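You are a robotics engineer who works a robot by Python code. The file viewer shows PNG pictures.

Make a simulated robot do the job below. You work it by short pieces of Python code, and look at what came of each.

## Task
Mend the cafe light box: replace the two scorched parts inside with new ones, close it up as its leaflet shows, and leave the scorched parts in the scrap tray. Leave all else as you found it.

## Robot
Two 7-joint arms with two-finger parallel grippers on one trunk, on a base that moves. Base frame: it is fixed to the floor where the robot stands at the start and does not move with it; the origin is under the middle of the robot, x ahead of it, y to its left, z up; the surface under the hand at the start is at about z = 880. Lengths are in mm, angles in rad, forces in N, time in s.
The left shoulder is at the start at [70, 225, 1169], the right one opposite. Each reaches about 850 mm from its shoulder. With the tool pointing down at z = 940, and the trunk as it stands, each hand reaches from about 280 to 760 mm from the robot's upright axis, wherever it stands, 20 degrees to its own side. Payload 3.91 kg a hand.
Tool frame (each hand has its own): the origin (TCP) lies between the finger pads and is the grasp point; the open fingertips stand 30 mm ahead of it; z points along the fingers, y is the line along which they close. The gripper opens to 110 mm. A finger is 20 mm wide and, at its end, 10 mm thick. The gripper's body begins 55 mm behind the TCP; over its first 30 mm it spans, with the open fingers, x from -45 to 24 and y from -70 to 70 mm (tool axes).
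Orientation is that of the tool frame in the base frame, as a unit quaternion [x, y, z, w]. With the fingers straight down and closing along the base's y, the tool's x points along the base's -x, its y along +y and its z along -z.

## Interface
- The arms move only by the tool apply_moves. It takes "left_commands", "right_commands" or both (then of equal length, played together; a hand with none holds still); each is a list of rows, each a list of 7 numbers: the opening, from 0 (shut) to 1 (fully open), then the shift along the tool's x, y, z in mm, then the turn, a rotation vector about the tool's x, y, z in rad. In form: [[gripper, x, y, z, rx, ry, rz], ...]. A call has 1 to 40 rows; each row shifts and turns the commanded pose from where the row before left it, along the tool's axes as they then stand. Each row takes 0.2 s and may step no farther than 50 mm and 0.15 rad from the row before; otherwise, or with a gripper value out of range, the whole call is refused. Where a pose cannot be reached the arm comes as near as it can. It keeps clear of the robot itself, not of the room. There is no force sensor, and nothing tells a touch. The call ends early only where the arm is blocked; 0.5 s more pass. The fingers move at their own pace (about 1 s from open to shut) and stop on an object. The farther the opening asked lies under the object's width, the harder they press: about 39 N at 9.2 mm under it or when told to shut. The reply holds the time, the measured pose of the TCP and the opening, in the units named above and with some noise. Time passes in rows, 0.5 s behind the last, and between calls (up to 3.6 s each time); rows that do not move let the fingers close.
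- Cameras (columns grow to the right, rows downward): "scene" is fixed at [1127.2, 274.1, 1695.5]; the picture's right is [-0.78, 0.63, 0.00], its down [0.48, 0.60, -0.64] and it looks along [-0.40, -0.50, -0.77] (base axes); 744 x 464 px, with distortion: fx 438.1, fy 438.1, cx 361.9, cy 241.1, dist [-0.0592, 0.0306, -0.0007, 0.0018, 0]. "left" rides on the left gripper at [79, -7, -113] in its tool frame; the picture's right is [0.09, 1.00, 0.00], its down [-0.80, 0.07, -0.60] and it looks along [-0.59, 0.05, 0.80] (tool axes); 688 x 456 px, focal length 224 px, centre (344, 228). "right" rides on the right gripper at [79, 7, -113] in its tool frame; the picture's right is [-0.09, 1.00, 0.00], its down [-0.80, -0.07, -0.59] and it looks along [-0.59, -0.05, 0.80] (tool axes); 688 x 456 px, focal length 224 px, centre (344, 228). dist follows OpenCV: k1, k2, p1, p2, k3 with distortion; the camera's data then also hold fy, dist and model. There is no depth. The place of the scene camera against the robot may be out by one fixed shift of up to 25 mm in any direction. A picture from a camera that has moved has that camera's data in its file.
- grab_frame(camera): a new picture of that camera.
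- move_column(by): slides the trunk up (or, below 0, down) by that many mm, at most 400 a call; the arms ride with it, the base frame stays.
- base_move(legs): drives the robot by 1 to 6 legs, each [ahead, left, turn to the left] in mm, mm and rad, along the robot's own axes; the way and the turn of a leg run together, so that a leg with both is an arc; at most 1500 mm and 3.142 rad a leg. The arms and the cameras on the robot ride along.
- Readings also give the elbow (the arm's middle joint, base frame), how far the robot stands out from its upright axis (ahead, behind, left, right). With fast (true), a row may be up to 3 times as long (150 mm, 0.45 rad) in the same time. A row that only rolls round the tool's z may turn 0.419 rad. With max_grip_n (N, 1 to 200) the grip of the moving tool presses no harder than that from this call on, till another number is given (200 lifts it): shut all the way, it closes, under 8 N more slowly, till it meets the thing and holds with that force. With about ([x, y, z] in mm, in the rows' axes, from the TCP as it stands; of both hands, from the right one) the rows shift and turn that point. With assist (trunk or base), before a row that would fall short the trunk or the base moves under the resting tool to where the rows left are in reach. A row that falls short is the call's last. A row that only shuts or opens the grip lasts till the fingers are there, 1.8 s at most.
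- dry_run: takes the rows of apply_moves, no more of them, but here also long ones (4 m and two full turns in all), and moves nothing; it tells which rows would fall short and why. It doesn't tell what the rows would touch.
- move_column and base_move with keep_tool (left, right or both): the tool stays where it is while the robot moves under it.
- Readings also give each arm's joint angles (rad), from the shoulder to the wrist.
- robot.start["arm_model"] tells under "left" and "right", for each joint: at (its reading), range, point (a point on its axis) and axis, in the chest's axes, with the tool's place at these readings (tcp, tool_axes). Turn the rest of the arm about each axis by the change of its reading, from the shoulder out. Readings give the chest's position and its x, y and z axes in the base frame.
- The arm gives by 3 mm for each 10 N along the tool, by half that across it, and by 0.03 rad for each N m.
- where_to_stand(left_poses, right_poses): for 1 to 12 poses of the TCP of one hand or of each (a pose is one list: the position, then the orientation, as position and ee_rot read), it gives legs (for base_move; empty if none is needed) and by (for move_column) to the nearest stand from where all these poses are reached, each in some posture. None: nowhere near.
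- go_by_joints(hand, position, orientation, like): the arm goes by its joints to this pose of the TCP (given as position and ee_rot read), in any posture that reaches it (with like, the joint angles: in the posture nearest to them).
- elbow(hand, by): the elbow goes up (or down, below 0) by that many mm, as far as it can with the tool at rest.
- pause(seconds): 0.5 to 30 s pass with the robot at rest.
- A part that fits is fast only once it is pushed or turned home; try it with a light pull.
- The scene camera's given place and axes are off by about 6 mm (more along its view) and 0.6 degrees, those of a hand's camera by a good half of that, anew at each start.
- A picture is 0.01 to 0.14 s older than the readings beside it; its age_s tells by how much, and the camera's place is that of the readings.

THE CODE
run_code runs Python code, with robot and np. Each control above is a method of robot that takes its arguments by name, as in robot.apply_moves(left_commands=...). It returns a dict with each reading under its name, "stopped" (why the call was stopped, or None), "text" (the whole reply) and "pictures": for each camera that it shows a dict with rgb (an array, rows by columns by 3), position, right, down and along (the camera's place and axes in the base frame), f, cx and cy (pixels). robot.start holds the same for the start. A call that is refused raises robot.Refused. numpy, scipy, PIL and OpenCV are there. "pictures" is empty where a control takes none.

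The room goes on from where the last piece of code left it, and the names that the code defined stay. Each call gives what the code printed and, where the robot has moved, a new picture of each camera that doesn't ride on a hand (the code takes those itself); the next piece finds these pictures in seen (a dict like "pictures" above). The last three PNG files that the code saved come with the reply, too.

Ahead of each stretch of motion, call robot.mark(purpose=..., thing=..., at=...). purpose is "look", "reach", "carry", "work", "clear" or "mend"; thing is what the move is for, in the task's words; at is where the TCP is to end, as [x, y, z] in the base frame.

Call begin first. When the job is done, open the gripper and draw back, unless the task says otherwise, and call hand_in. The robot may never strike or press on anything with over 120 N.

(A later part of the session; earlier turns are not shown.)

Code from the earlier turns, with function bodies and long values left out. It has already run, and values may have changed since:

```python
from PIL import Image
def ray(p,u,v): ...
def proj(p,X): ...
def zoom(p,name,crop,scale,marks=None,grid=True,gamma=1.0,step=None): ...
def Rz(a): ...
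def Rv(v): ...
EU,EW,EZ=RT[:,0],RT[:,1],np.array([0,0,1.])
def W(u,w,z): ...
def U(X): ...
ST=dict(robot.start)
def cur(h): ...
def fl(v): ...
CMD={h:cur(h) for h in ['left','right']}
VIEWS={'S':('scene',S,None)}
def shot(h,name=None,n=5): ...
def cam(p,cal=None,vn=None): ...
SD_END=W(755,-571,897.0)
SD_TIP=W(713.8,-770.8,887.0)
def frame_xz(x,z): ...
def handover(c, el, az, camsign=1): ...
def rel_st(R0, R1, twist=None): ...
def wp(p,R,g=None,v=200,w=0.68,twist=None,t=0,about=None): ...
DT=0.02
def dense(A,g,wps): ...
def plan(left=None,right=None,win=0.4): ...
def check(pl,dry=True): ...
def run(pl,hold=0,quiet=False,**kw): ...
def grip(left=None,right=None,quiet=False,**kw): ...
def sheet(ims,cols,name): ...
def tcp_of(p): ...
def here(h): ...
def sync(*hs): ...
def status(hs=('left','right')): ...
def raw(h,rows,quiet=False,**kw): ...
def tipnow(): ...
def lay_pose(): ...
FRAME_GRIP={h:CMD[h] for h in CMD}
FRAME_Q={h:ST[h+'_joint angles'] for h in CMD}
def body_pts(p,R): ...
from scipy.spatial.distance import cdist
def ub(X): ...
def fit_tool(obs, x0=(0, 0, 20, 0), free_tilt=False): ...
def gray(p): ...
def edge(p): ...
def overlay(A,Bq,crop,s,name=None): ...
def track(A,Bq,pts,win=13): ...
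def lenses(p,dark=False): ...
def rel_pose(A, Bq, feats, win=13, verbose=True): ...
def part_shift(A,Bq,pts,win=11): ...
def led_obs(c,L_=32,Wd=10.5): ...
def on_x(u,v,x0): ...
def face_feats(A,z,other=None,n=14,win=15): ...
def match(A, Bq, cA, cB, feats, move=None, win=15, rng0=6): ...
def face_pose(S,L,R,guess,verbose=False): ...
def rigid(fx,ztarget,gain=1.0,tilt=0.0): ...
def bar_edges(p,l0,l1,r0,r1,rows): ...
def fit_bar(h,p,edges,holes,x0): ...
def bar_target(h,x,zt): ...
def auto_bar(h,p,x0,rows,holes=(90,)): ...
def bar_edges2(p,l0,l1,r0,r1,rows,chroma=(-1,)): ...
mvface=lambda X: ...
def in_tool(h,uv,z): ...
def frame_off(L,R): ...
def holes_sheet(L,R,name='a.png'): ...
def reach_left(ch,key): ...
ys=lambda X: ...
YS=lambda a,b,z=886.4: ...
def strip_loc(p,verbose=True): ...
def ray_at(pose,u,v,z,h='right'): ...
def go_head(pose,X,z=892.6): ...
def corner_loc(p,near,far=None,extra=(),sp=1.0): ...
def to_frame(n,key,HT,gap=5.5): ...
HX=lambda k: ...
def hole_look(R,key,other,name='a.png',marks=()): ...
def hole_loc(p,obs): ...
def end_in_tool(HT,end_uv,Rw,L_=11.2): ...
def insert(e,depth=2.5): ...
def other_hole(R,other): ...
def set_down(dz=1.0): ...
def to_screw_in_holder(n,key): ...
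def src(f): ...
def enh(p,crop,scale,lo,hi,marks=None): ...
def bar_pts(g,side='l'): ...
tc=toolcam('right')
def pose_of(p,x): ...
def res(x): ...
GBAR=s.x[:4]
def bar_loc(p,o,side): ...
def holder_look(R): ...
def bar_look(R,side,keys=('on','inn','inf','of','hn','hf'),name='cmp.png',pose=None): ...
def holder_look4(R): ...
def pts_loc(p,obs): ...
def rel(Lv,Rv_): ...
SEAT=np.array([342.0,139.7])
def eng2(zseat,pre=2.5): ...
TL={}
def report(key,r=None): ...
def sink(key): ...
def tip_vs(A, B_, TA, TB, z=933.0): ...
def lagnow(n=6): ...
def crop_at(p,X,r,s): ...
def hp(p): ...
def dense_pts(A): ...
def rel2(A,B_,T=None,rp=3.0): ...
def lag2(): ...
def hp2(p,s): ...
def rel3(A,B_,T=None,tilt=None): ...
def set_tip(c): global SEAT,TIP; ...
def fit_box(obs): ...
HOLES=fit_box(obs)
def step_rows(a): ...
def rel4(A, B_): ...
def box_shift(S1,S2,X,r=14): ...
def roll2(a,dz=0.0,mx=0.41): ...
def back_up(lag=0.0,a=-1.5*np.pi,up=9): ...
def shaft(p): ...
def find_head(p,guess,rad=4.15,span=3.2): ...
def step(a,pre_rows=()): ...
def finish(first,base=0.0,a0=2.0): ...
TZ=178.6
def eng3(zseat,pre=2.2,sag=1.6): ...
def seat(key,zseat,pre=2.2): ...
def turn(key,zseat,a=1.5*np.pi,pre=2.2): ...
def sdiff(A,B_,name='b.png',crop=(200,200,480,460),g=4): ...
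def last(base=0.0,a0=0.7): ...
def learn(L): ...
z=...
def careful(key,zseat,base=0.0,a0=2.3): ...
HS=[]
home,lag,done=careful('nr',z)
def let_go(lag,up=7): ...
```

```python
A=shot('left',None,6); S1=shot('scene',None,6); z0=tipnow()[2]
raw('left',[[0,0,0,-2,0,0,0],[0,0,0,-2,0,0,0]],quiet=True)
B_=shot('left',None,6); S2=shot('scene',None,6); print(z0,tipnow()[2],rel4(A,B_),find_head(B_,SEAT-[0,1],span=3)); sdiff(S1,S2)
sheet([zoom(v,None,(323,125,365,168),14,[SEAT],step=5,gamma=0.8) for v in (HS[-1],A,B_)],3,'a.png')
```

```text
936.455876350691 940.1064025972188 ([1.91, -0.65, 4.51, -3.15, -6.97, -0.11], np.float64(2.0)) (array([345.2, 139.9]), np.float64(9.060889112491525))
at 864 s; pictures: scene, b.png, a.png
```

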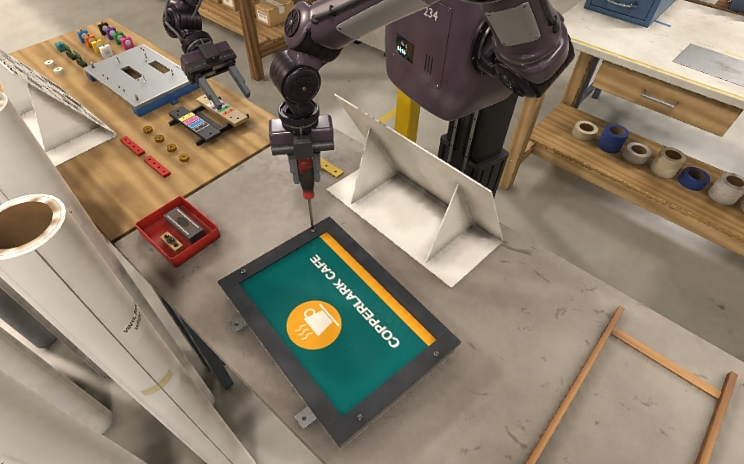

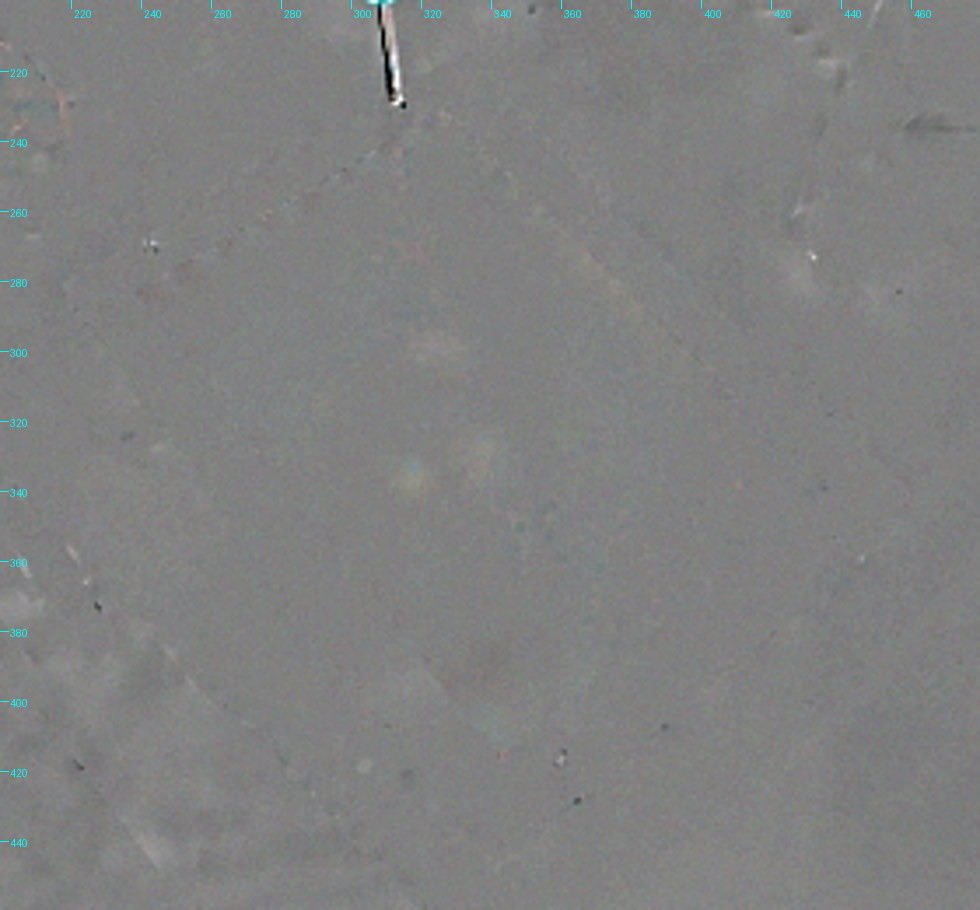

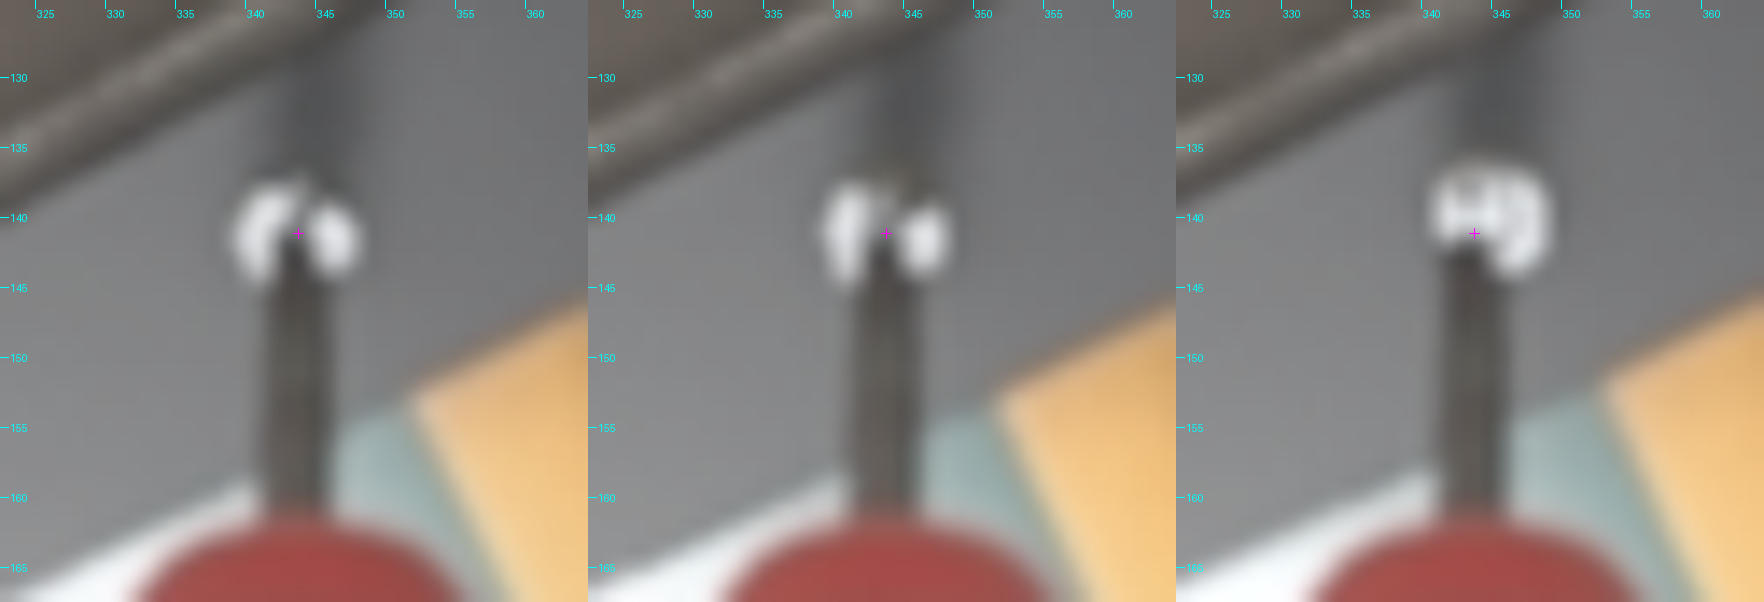

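```python
raw('left',[[0,0,0,-1.5,0,0,0]]+roll2(-(1.5*np.pi+0.015)),quiet=True)
pc=here('left')[0]; pt=cur('left')[0]; zt=(pc[2]+pt[2])/2; print(pc[2]-TZ,pt[2]-TZ,CMD['left'][0][2]-TZ)
CMD['left']=(np.r_[CMD['left'][0][:2],zt+1.6],CMD['left'][1])
seat('nr',935.8,2.5)
def last(base=0.0,a0=0.8):
    gap0=ST['left_finger_gap']; limit=ST['left_joint angles'][6]+2.8; lg=step(a0); done=a0; worst=0
    while True:
        x=lg-base; worst=min(worst,x)
        if x<-0.031 or ST['left_finger_gap']-gap0>0.35: return True,lg,done
        if done>limit-0.1: return False,lg,done
        a=min(0.7 if worst>-0.011 else 0.4 if worst>-0.019 else 0.2,limit-done); lg=step(a); done+=a
HS=[]; home,lag,done=last(); print(home,lag,done)
sheet([zoom(v,None,(314,120,374,260),6,[SEAT],step=10,gamma=0.7) for v in HS[-3:]],3,'a.png')
```

```text
942.9632411018246 943.9999999999999 948.4700000000004
  aim 0.9 -0.6 down 10.2 [off 0.2 -0.1] a 0.80 lag -0.017 z 934.8 cmd 934.8 j7 1.92 gap 29.2 [343.9 140.6]
a 0.40 lag -0.020 z 935.3 cmd 934.7 j7 1.54 gap 29.2 [343.8 140.3]
a 0.20 lag -0.016 z 934.7 cmd 934.7 j7 1.35 gap 29.2 [343.8 140. ]
a 0.20 lag -0.023 z 935.2 cmd 934.7 j7 1.18 gap 29.2 [343.4 140.6]
a 0.20 lag -0.018 z 936.0 cmd 934.6 j7 0.98 gap 28.8 [343.4 140.7]
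a 0.20 lag -0.025 z 935.2 cmd 934.6 j7 0.79 gap 28.7 [343.7 140. ]
a 0.20 lag -0.027 z 935.1 cmd 934.6 j7 0.61 gap 28.7 [343.7 140.3]
a 0.20 lag -0.029 z 934.8 cmd 934.6 j7 0.42 gap 28.8 [343.7 140.3]
a 0.20 lag -0.047 z 934.1 cmd 934.5 j7 0.26 gap 30.9 [343.4 141.5]
True -0.04688843270912405 2.6000000000000005
at 875 s; pictures: scene, a.png
```

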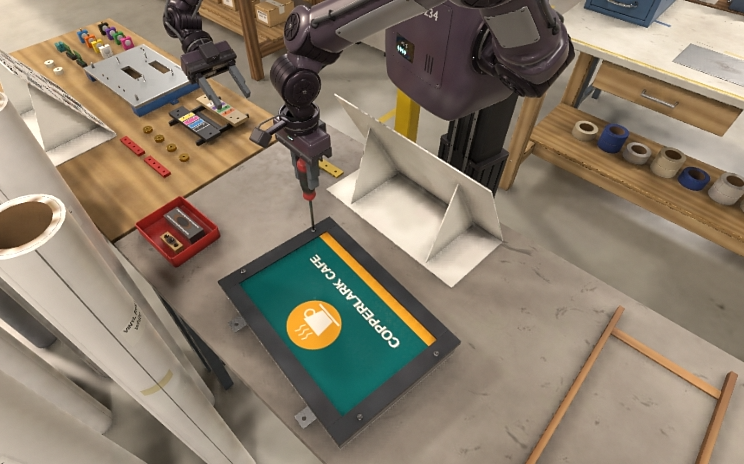

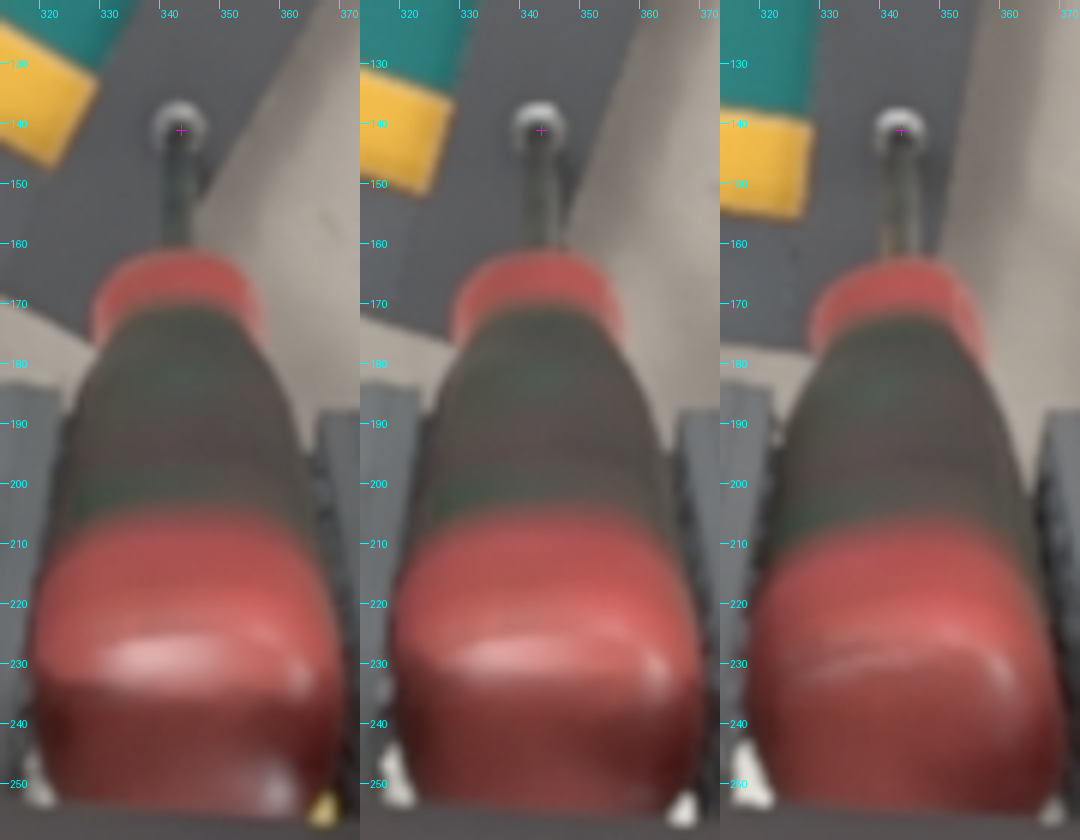

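```python
robot.mark(purpose='clear',thing='screw',at=fl(CMD['left'][0]+EZ*9))
SEAT=np.array([343.4,141.5])
b=let_go(lag-0.003,8)
print(U(tipnow()))
L=shot('left','end_L',10)
sheet([zoom(v,None,(323,125,365,168),14,[SEAT],step=5,gamma=0.8) for v in (HS[-1],L)],2,'a.png')
```

```text
rise [-0.94, -0.06, 4.81, -1.25, -1.85, 22.09] 1.9 lag 0.002 head [343.4 141.3] [343.7 139.7]
[ 726.1 -437.2  941.1]
at 876 s; pictures: scene, b.png, a.png
```

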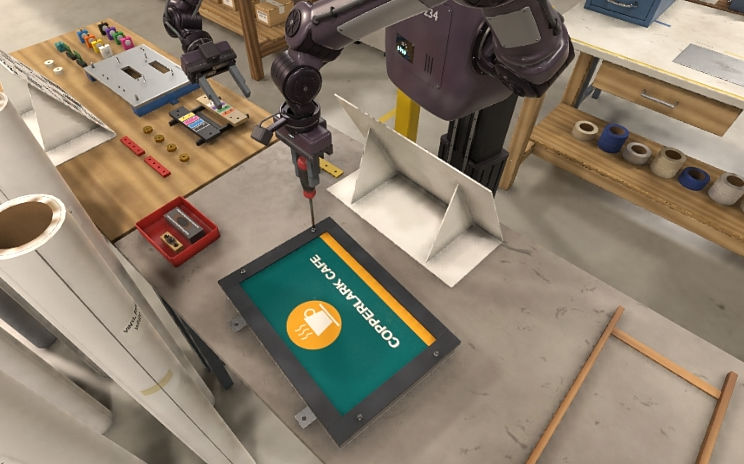

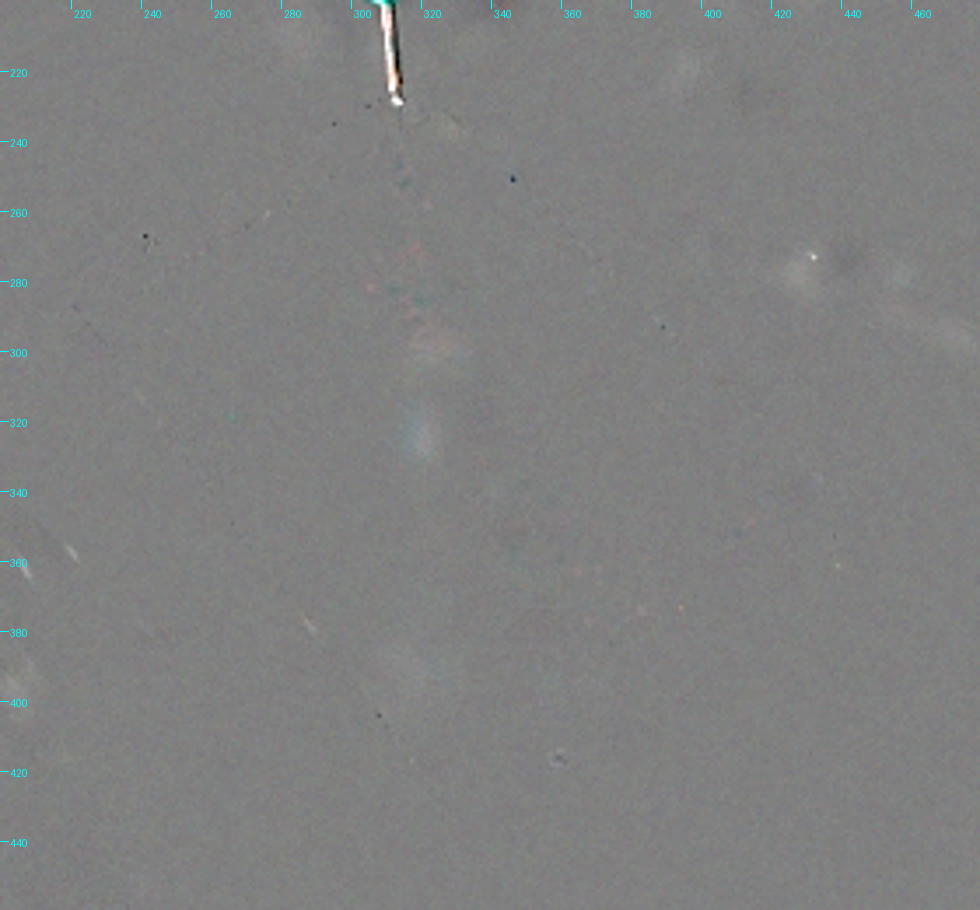

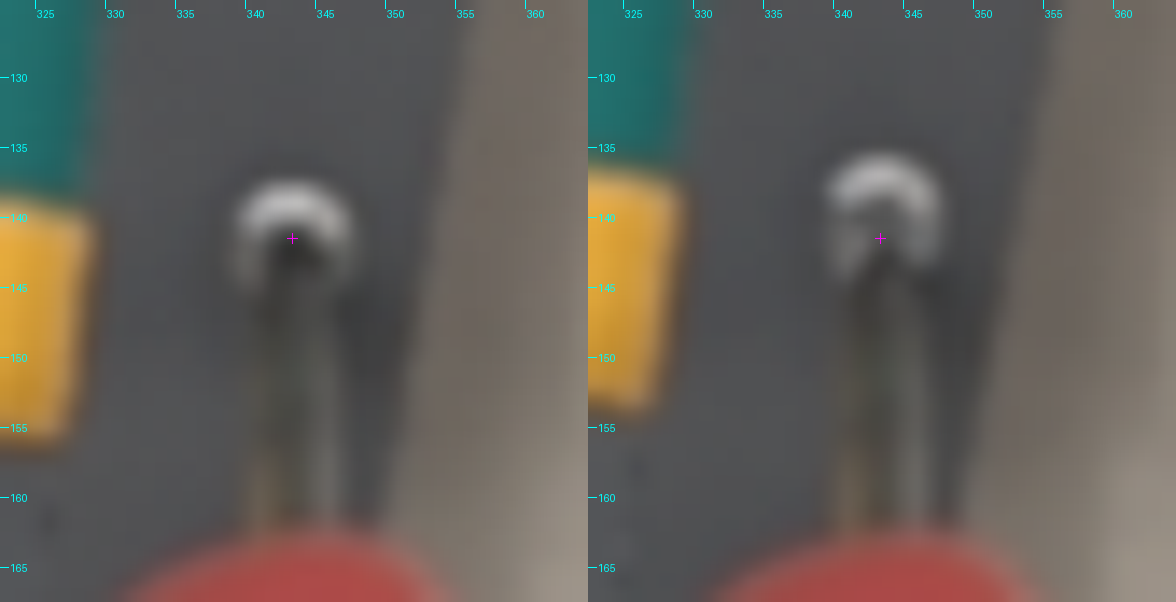

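```python
print(shaft(L)); status()
(pr,Rr),(pl_,Rl)=handover(W(760,-440,1150),np.radians(60),0.1,-1)
pl_=pl_+Rl[:,2]*4
TWS=-0.12; OFFL=np.array([-0.9,-0.3,0])
def hand_back2(pL,RL,zg=29.0):
    Rs=RL@Rz(TWS); Rr=np.array([Rs[:,2],-Rs[:,0],np.cross(Rs[:,2],-Rs[:,0])]).T
    return pL+RL@(OFFL+[0,0,zg])-19.5*Rr[:,2],Rr
Rl=Rl@Rz(-TWS)
pg,Rg=hand_back2(pl_,Rl); print(U(pg),U(pr))
sync('left'); p,R_=CMD['left']; TIP=np.array([-0.3,-0.3,175.5])
sync('right')
pl=plan(left=[wp(p+[0,0,26],R_,v=60),wp(pl_,Rl,v=130,about=TIP)],right=[wp(pg-Rg[:,2]*80,Rg,v=120,g=0.55)])
check(pl)
print('tip',[U(pp+RR@TIP).round().astype(int).tolist() for pp,RR in pl['left'][0]])
print('hand dist',[int(cdist(body_pts(*a),body_pts(*b_)).min()) for a,b_ in zip(pl['left'][0],pl['right'][0])])
```

```text
([np.float64(343.89), np.float64(347.37)], np.float64(162.93), np.float64(207.48))
left at [ 726.8 -437.2 1119.7] off [ 0.3 -1.3 -1.4] rot [ 0.5  2.3 -2. ] read [0.8 0.5 0.6] gap 30.8 q 2.38 0.22 -2.27 1.96 -0.84 0.56 0.28 clear [160. 140.]
right at [ 685.2 -726.9 1151.8] off [0.5 2.9 0.2] rot [-0.7  1.1 -2.5] read [ 1.3 -2.8 -0.8] gap 60.7 q 1.52 1.27 -1.52 1.65 -1.16 0.98 0.48 clear [226. 169.]
[ 763.8 -486.4 1107.6] [ 764.4 -483.7 1111.9]
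left n=10 err [0. 0.] minclear [159.4 138. ]  2.27  0.62 -2.31  2.08 -0.52  0.23  0.18 elbow [ 675.  -72. 1474.] clear arm 159 hand 160
right n=10 err [0. 0.] minclear [214.4 140.5]  1.51  0.75 -1.52  1.49 -1.04  0.90  0.63 elbow [ 492. -851. 1307.] clear arm 214 hand 161
every row is in reach
tip [[726, -437, 946], [726, -437, 952], [726, -437, 961], [729, -444, 967], [736, -460, 970], [745, -482, 970], [754, -503, 970], [762, -524, 970], [768, -538, 971], [770, -542, 971]]
hand dist [190, 176, 159, 145, 129, 105, 83, 66, 54, 51]
at 876 s; pictures: scene
```

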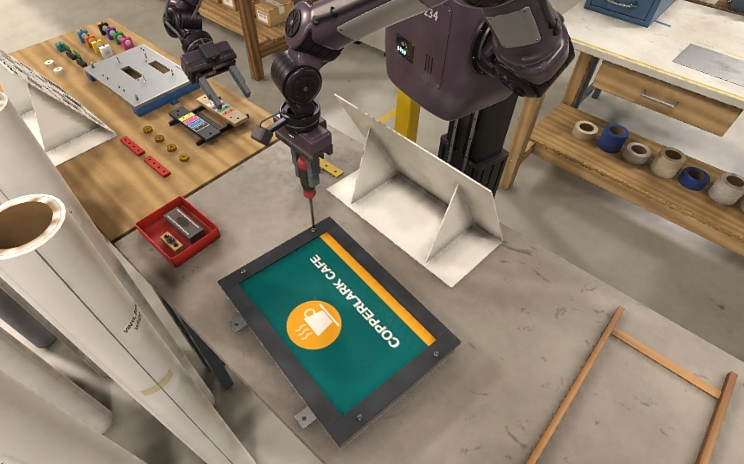

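```python
robot.mark(purpose='carry',thing='screwdriver',at=fl(pl_))
run(pl)
R=shot('right','hb_R',8); L=shot('left','hb_L',4); pL,RL=tcp_of(L); cr=cam(R)
ax=lambda z:pL+RL@(OFFL+(TIP-OFFL)*max(z,0)/175.5*[1,1,0]+[0,0,z])
mk=[proj(cr,ax(z)) for z in (-29.3,0,29,70,120,175.5)]; print(np.round(mk,1))
zoom(R,'a.png',(264,0,424,260),4,mk,step=10)
```

```text
left at [ 760.1 -454.1 1122.3] off [-1.5  1.3 -0.8] rot [ 3.  -5.  -0.5] read [ 2.3 -0.3  0.7] gap 30.8 q 2.20 0.67 -2.20 2.08 -0.62 0.21 0.14 clear [156. 162.]
right at [ 771.9 -556.9 1148.1] off [ 1.2 -1.6  0.5] rot [-2.7  3.8 -6.1] read [-0.8  0.5 -1.1] gap 60.7 q 1.52 0.75 -1.53 1.49 -1.04 0.90 0.63 clear [213. 163.]
[[351.4 213.6]
 [349.4 190.6]
 [346.9 164.4]
 [342.8 119.6]
 [336.1  47.5]
 [325.2 -69.2]]
at 879 s; pictures: scene, a.png
```

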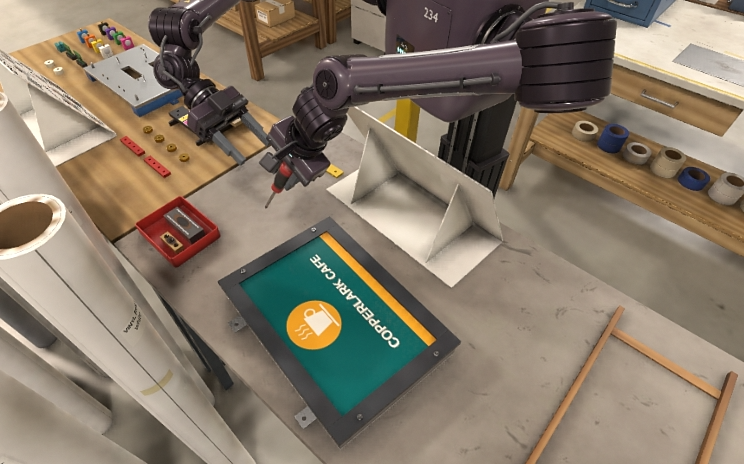

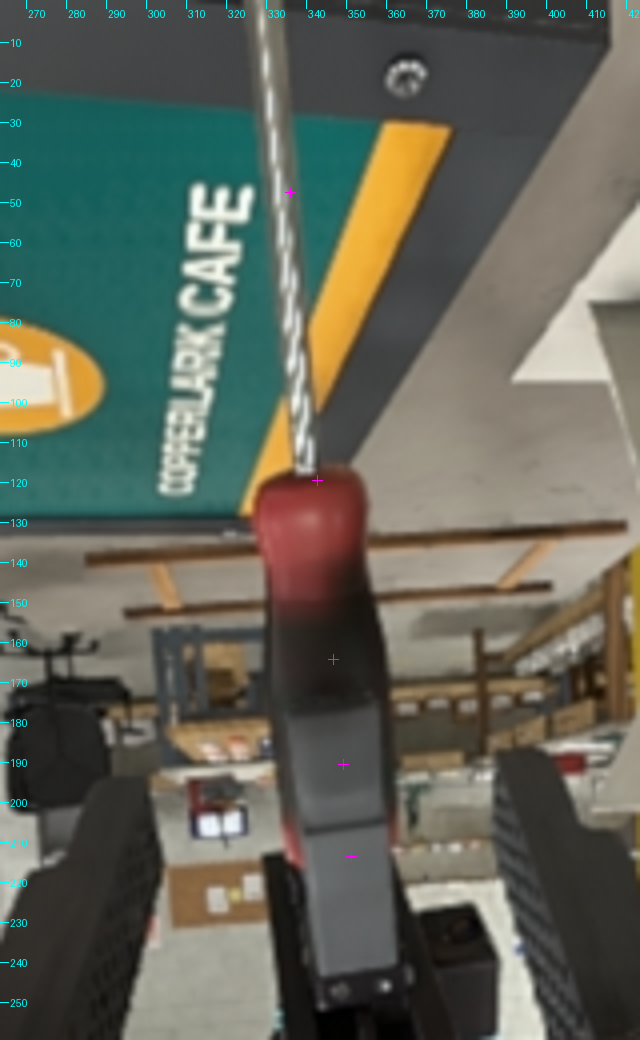

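```python
def in_tool(uv,z): o,d=ray(tc,*uv); return o+d*(z-o[2])/d[2]
now=[in_tool(uv,99.5) for uv in ((340.2,118),(333.3,47.5),(328.6,0))]; ref=[in_tool(uv,19.6) for uv in ((336.2,136.5),(323.5,10))]
print(np.round(now,1).tolist(),np.round(ref,1).tolist())
dy=np.interp(0,[n_[0] for n_ in now],[n_[1] for n_ in now])-ref[0][1]; print(dy)
```

```text
[[42.5, -0.1, 99.5], [90.3, -0.8, 99.5], [115.4, -1.1, 99.5]] [[47.8, -0.9, 19.6], [99.8, -1.0, 19.6]]
0.8049750401885865
at 879 s; pictures: none, as the robot has not moved
```

```python
P,Rr=CMD['right']; tg=P+Rr@np.array([-1.0,0.8,80.0])
robot.mark(purpose='reach',thing='screwdriver',at=fl(tg))
run(plan(right=[wp(tg-Rr[:,2]*14,Rr,v=110),wp(tg,Rr,v=45)],win=0.3))
R=shot('right','hb_R2',8); L=shot('left','hb_L2',8); print(rel(L,R))
sheet([zoom(VIEWS['ho_R3'],None,(284,0,404,280),3.2,step=10),zoom(R,None,(284,0,404,280),3.2,step=10),zoom(VIEWS['ho_L3'],None,(304,120,384,270),5.9,step=10),zoom(L,None,(304,120,384,270),5.9,step=10)],4,'a.png')
```

```text
right at [ 764.3 -486.1 1107.9] off [ 1.4 -0.1 -0.5] rot [-2.3  3.5 -5. ] read [-1.1 -2.  -2.1] gap 60.7 q 1.38 0.67 -1.48 1.57 -0.93 0.72 0.73 clear [201. 155.]
(array([-28.6,   1. ,  21. ]), array([1000.,   -9.,    4.]))
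at 881 s; pictures: scene, a.png
```

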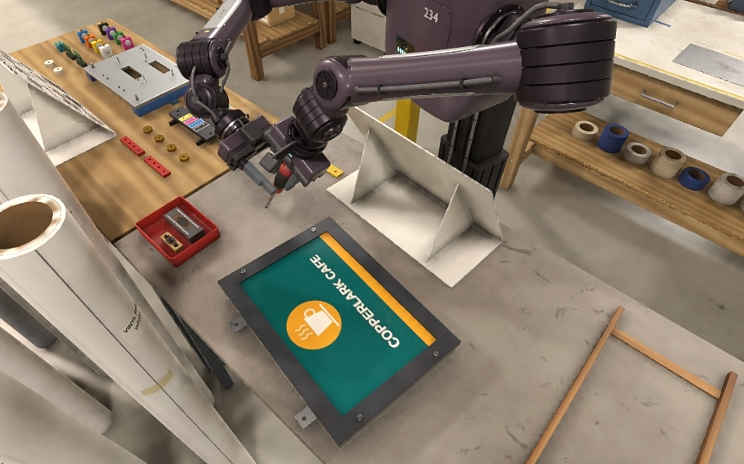

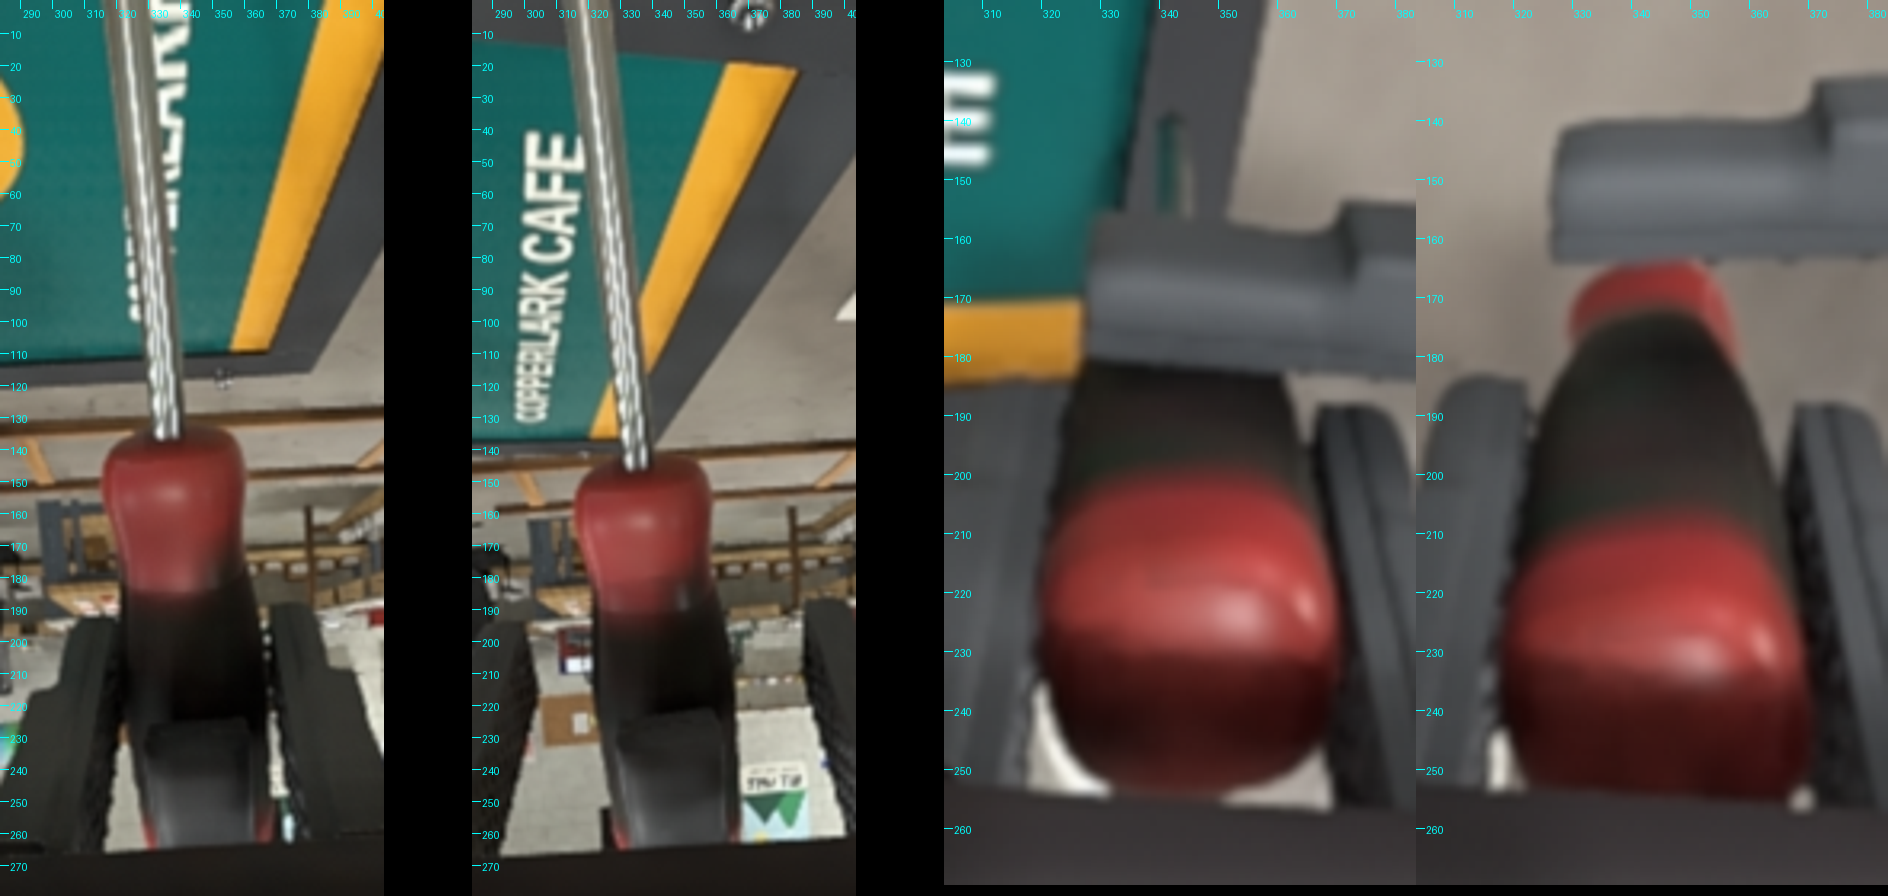

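```python
grip(right=0)
R=shot('right','hb_R3',8)
zoom(R,'a.png',(284,0,404,280),3.2,step=10)
print(type(FRAME_GRIP))
try:
    for h,(p_,R__) in FRAME_GRIP.items(): print(h,U(p_),[np.round(U(R__[:,i]),2).tolist() for i in range(3)])
except Exception as ex: print(FRAME_GRIP)
print(FRAME_Q)
Image.fromarray(VIEWS['LF0']['rgb']).resize((1032,684),Image.BICUBIC).save('b.png')
```

```text
right at [ 762.9 -486.5 1107.7] off [-0.  -0.5 -0.8] rot [ 0.5 -0.1 -6.2] read [ 0.3 -1.4 -1.4] gap 32.4 q 1.38 0.67 -1.47 1.57 -0.92 0.72 0.73 clear [201. 155.]
<class 'dict'>
left [806.  -88.2 959.5] [[1.0, 0.01, -0.0], [0.01, -1.0, -0.0], [-0.0, 0.0, -1.0]]
right [ 811.  -463.9  960.2] [[-1.0, -0.01, 0.0], [-0.01, 1.0, 0.0], [-0.0, 0.0, -1.0]]
{'left': [1.808, 0.506, -2.224, 1.686, -1.011, 0.143, -0.401], 'right': [1.67, 0.737, -2.025, 1.655, -1.173, 0.04, 2.466]}
at 882 s; pictures: scene, a.png, b.png
```

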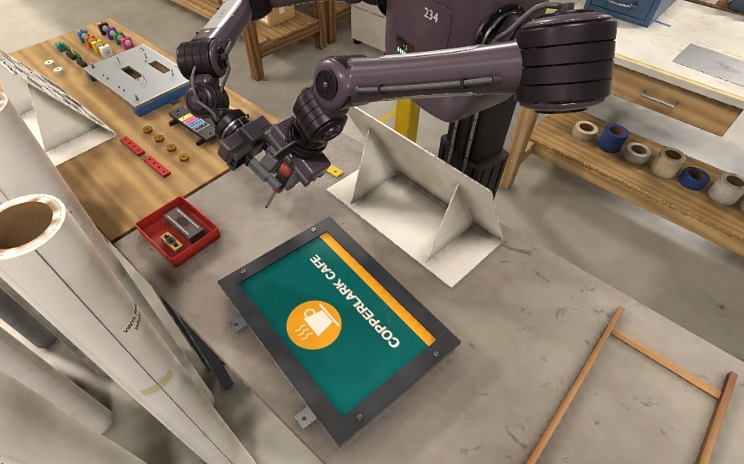

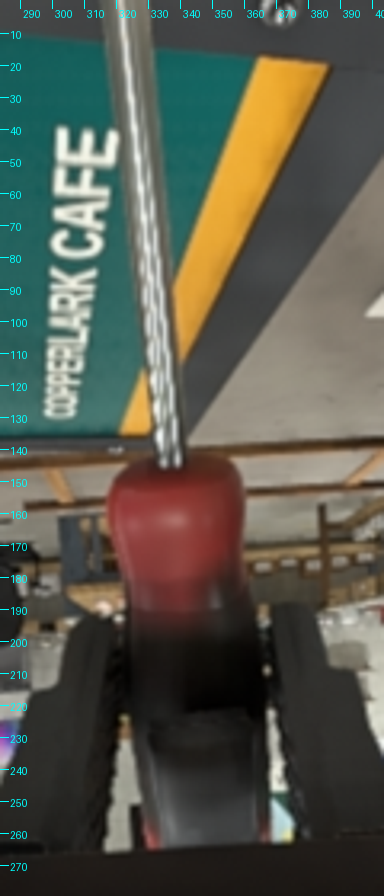

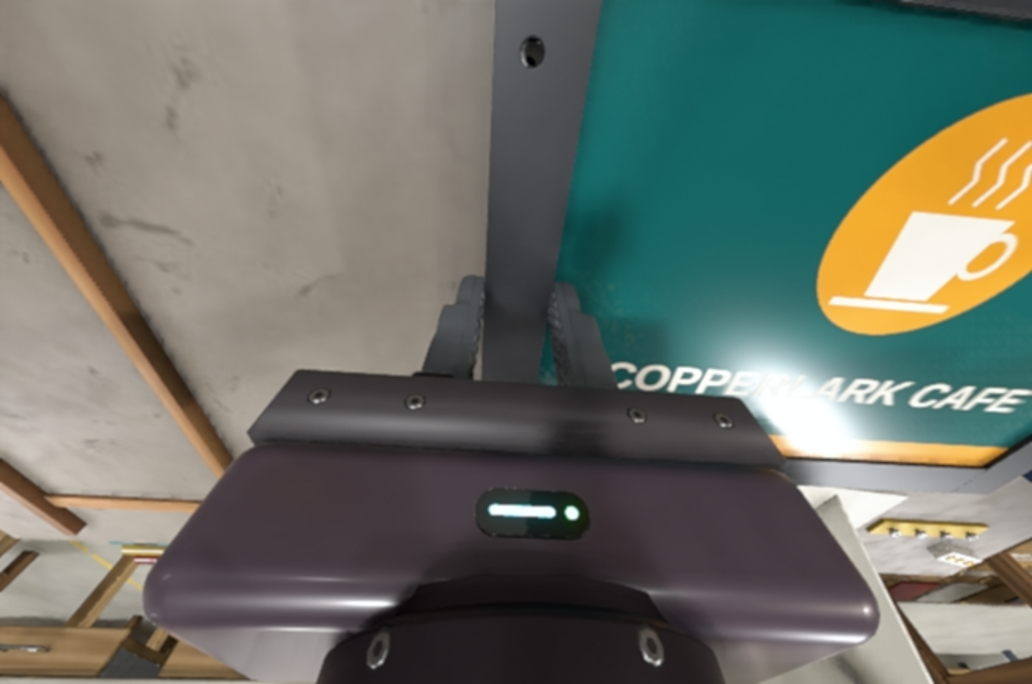

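```python
SDIN=(np.array([-60.3,0.6,21.0]),np.array([144.1,0.2,21.0]))
Pl_,Rl2=lay_pose(); print(U(Pl_),np.round(U(Rl2[:,0]),3).tolist())
S=shot('scene','pre_slide',12)
pL,RL=CMD['left']; PR,RR_=CMD['right']
bc=(HOLES['fl']+HOLES['nl'])/2; a_=(HOLES['fl']-HOLES['nl']); a_/=np.linalg.norm(a_); b_=np.cross(EZ,a_)
GB=np.r_[(bc-3.6*b_)[:2],961.0]; RGB=frame_xz(a_,-EZ); print(U(GB))
lw=[wp(pL-RL[:,2]*72,RL,v=120,g=0.52),wp(pL-RL[:,2]*85+W(20,70,0),RL,v=200),wp(GB+[0,0,80],RGB,v=240),wp(GB+[0,0,30],RGB,v=140)]
sw,tw=rel_st(RR_,Rl2); Rm=Rv(sw*0.7)@RR_@Rz(tw*0.7)
rw=[wp(PR,RR_,t=0.7),wp(Pl_+W(5,25,130),Rm,v=160),wp(Pl_+[0,0,40],Rl2,v=160),wp(Pl_+[0,0,14],Rl2,v=70)]
TLw=len(dense(CMD['left'],0,lw)[0])*DT; TRw=len(dense(CMD['right'],0,rw)[0])*DT; print(TLw,TRw)
if TLw<TRw: lw.append(wp(lw[-1]['p'],RGB,t=TRw-TLw))
else: rw.append(wp(rw[-1]['p'],Rl2,t=TLw-TRw))
pl=plan(left=lw,right=rw); check(pl)
print('left back',[int((pL-p)@RL[:,2]) for p,R_ in pl['left'][0]][:7],'right moved',[int(np.linalg.norm(PR-p)) for p,R_ in pl['right'][0]][:7])
print('tip',[U(p+R_@SDIN[1]).round().astype(int).tolist() for p,R_ in pl['right'][0]])
print('left',[U(p).round().astype(int).tolist() for p,R_ in pl['left'][0]])
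print('hand dist',[int(cdist(body_pts(*a),body_pts(*b)).min()) for a,b in zip(pl['left'][0],pl['right'][0])])
```

```text
[ 743.9 -631.1  915. ] [-0.204, -0.978, -0.049]
[877.  -76.5 961. ]
2.74 2.7800000000000002
left n=16 err [0. 0.] minclear [148.3 160.1]  2.11  1.06 -2.57  1.59 -1.05  0.25 -0.99 elbow [ 645.   37. 1386.] clear arm 148 hand 247
right n=16 err [0. 0.] minclear [175.2 149.8]  1.49  0.56 -1.87  1.56 -1.18 -0.04  0.93 elbow [ 534. -814. 1292.] clear arm 175 hand 173
every row is in reach
left back [6, 24, 48, 71, 95, 112, 117] right moved [0, 0, 0, 1, 13, 36, 61]
tip [[768, -540, 973], [768, -540, 973], [768, -540, 973], [768, -542, 973], [765, -561, 971], [759, -596, 969], [752, -633, 968], [746, -668, 970], [739, -701, 973], [732, -729, 972], [726, -747, 961], [721, -759, 945], [716, -768, 929], [715, -771, 915], [715, -771, 905], [715, -771, 901]]
left [[761, -452, 1129], [760, -443, 1144], [759, -431, 1165], [761, -413, 1182], [768, -382, 1191], [778, -344, 1190], [791, -305, 1175], [806, -267, 1152], [820, -228, 1129], [835, -189, 1107], [849, -151, 1084], [864, -112, 1062], [874, -85, 1038], [877, -77, 1012], [877, -77, 995], [877, -77, 991]]
hand dist [20, 21, 20, 37, 76, 125, 175, 227, 282, 336, 384, 423, 449, 456, 456, 456]
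at 882 s; pictures: scene
```

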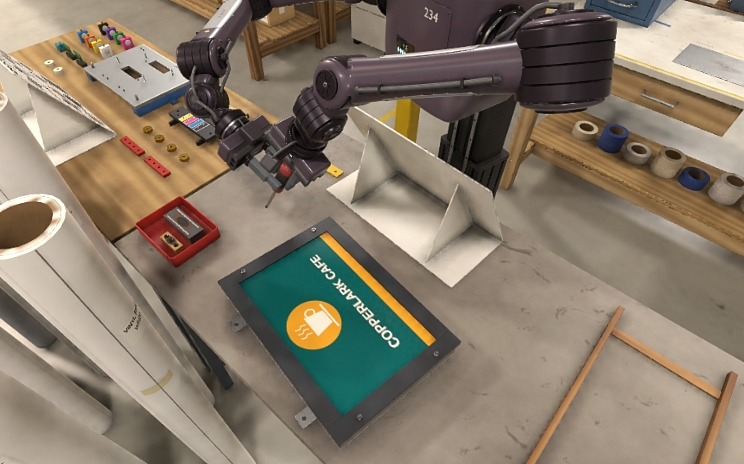

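```python
robot.mark(purpose='clear',thing='screwdriver',at=fl(pL-RL[:,2]*72))
grip(left=0.52,quiet=True)
robot.mark(purpose='carry',thing='screwdriver',at=fl(Pl_))
run(pl)
R=shot('right','lay_R',8); L=shot('left','bar_L',8); S=shot('scene',None,8)
cs=cam(S); pR,RR_=tcp_of(R)
zoom(S,'a.png',(190,130,330,260),7,[proj(cs,SD_END),proj(cs,SD_TIP),proj(cs,pR+RR_@SDIN[1]),proj(cs,pR+RR_@SDIN[0])],step=10)
cl=cam(L); P_=bar_pts(GBAR,'l')
zoom(L,'b.png',(194,0,494,280),3.5,[proj(cl,X) for X in (HOLES['fl'],bc+12.5*b_,bc-19.8*b_,bc+12.5*b_+50*a_,bc-19.8*b_+50*a_)],step=10)
```

```text
left at [876.8 -77.2 989.1] off [-0.1 -0.7 -1.9] rot [-0.1 -0.2  3.5] read [1.3 0.3 1.8] gap 57.2 q 1.91 1.15 -2.24 1.55 -1.21 0.14 -1.07 clear [139. 249.]
right at [ 742.2 -632.6  928.4] off [-1.7 -1.5 -0.6] rot [ 3.6  2.7 -3.2] read [ 1.1 -0.3 -0.7] gap 32.4 q 1.49 0.57 -1.88 1.56 -1.18 -0.03 0.93 clear [176. 174.]
at 888 s; pictures: scene, a.png, b.png
```

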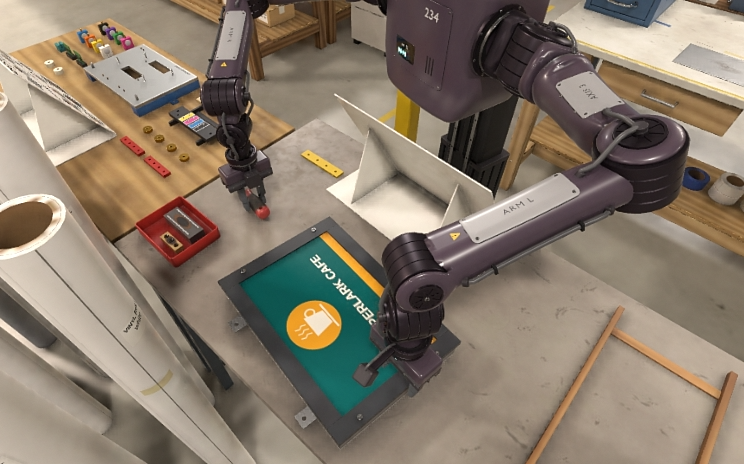

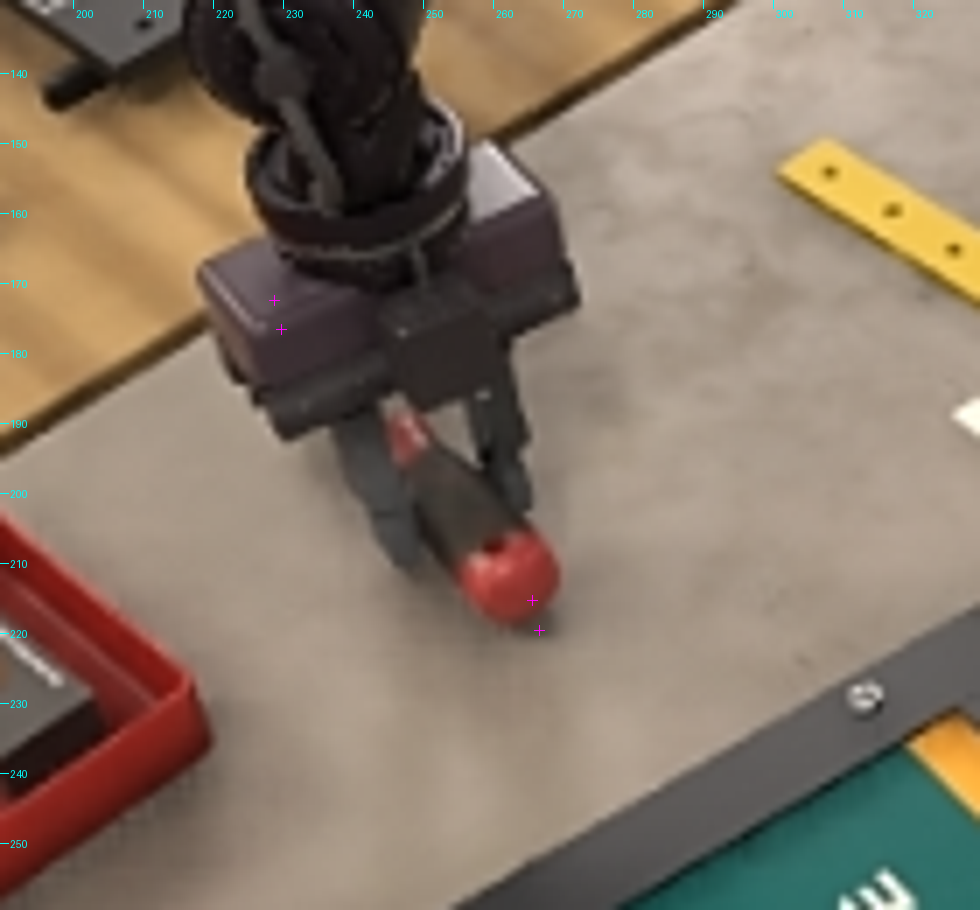

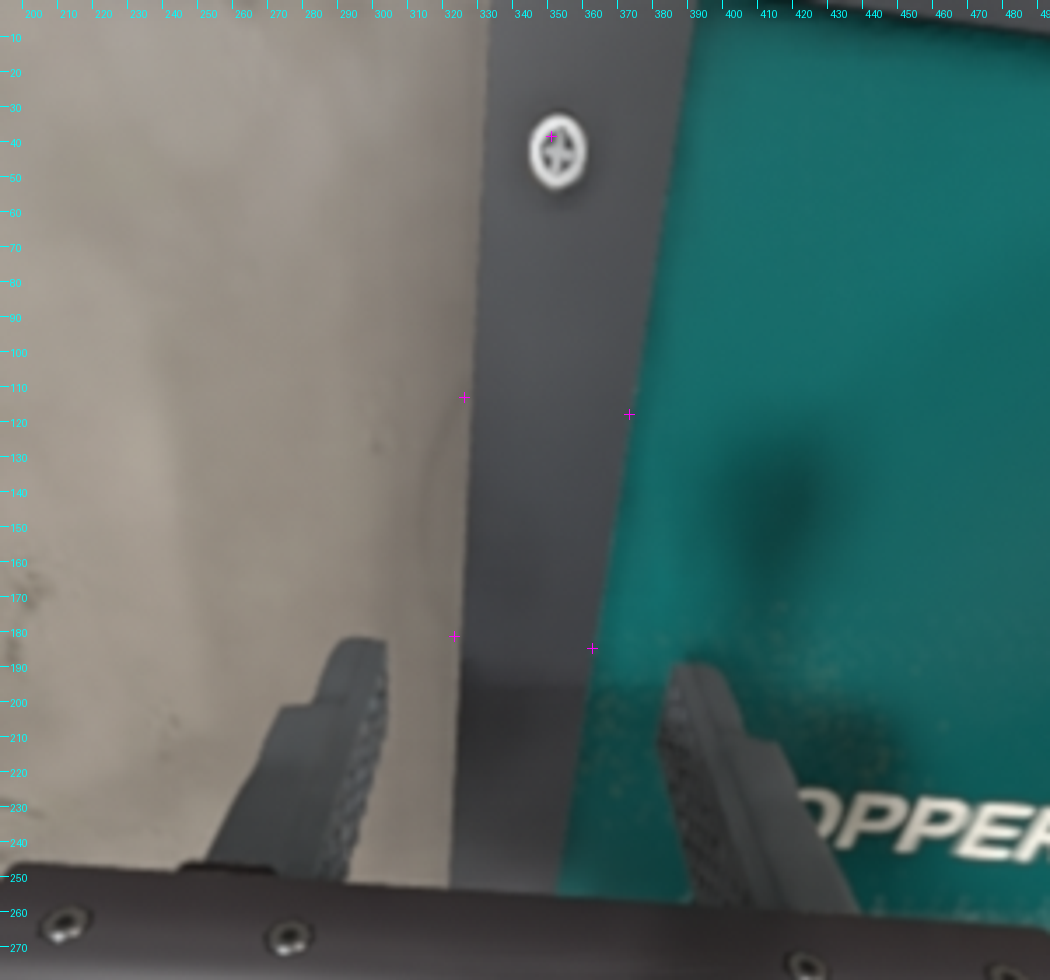

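```python
P,Rr=CMD['right']; tg=np.r_[(P+W(1.0,0.8,0))[:2],915.2]
run(plan(right=[wp(tg+[0,0,3],Rr,v=35),wp(tg,Rr,v=15)],win=0.2),quiet=True)
robot.mark(purpose='clear',thing='screwdriver',at=fl(tg+W(0,-20,150)))
grip(right=0.55,quiet=True)
run(plan(right=[wp(tg+[0,0,50],Rr,v=110),wp(tg+W(0,-20,150),Rr,v=200)]))
S=shot('scene',None,10); R=shot('right','laid_R',8)
sheet([zoom(v,None,(130,160,300,280),5,step=20) for v in (VIEWS['S'],S)],2,'a.png')
Image.fromarray(R['rgb']).resize((1376,912),Image.BICUBIC).save('b.png')
```

```text
right at [ 745.9 -651.4 1064.4] off [ 1.  -1.1 -0.8] rot [ 0.3  0.7 -2.6] read [0.7 1.  0.9] gap 60.6 q 1.89 0.62 -1.98 1.71 -1.27 0.25 1.02 clear [199. 157.]
at 892 s; pictures: scene, a.png, b.png
```

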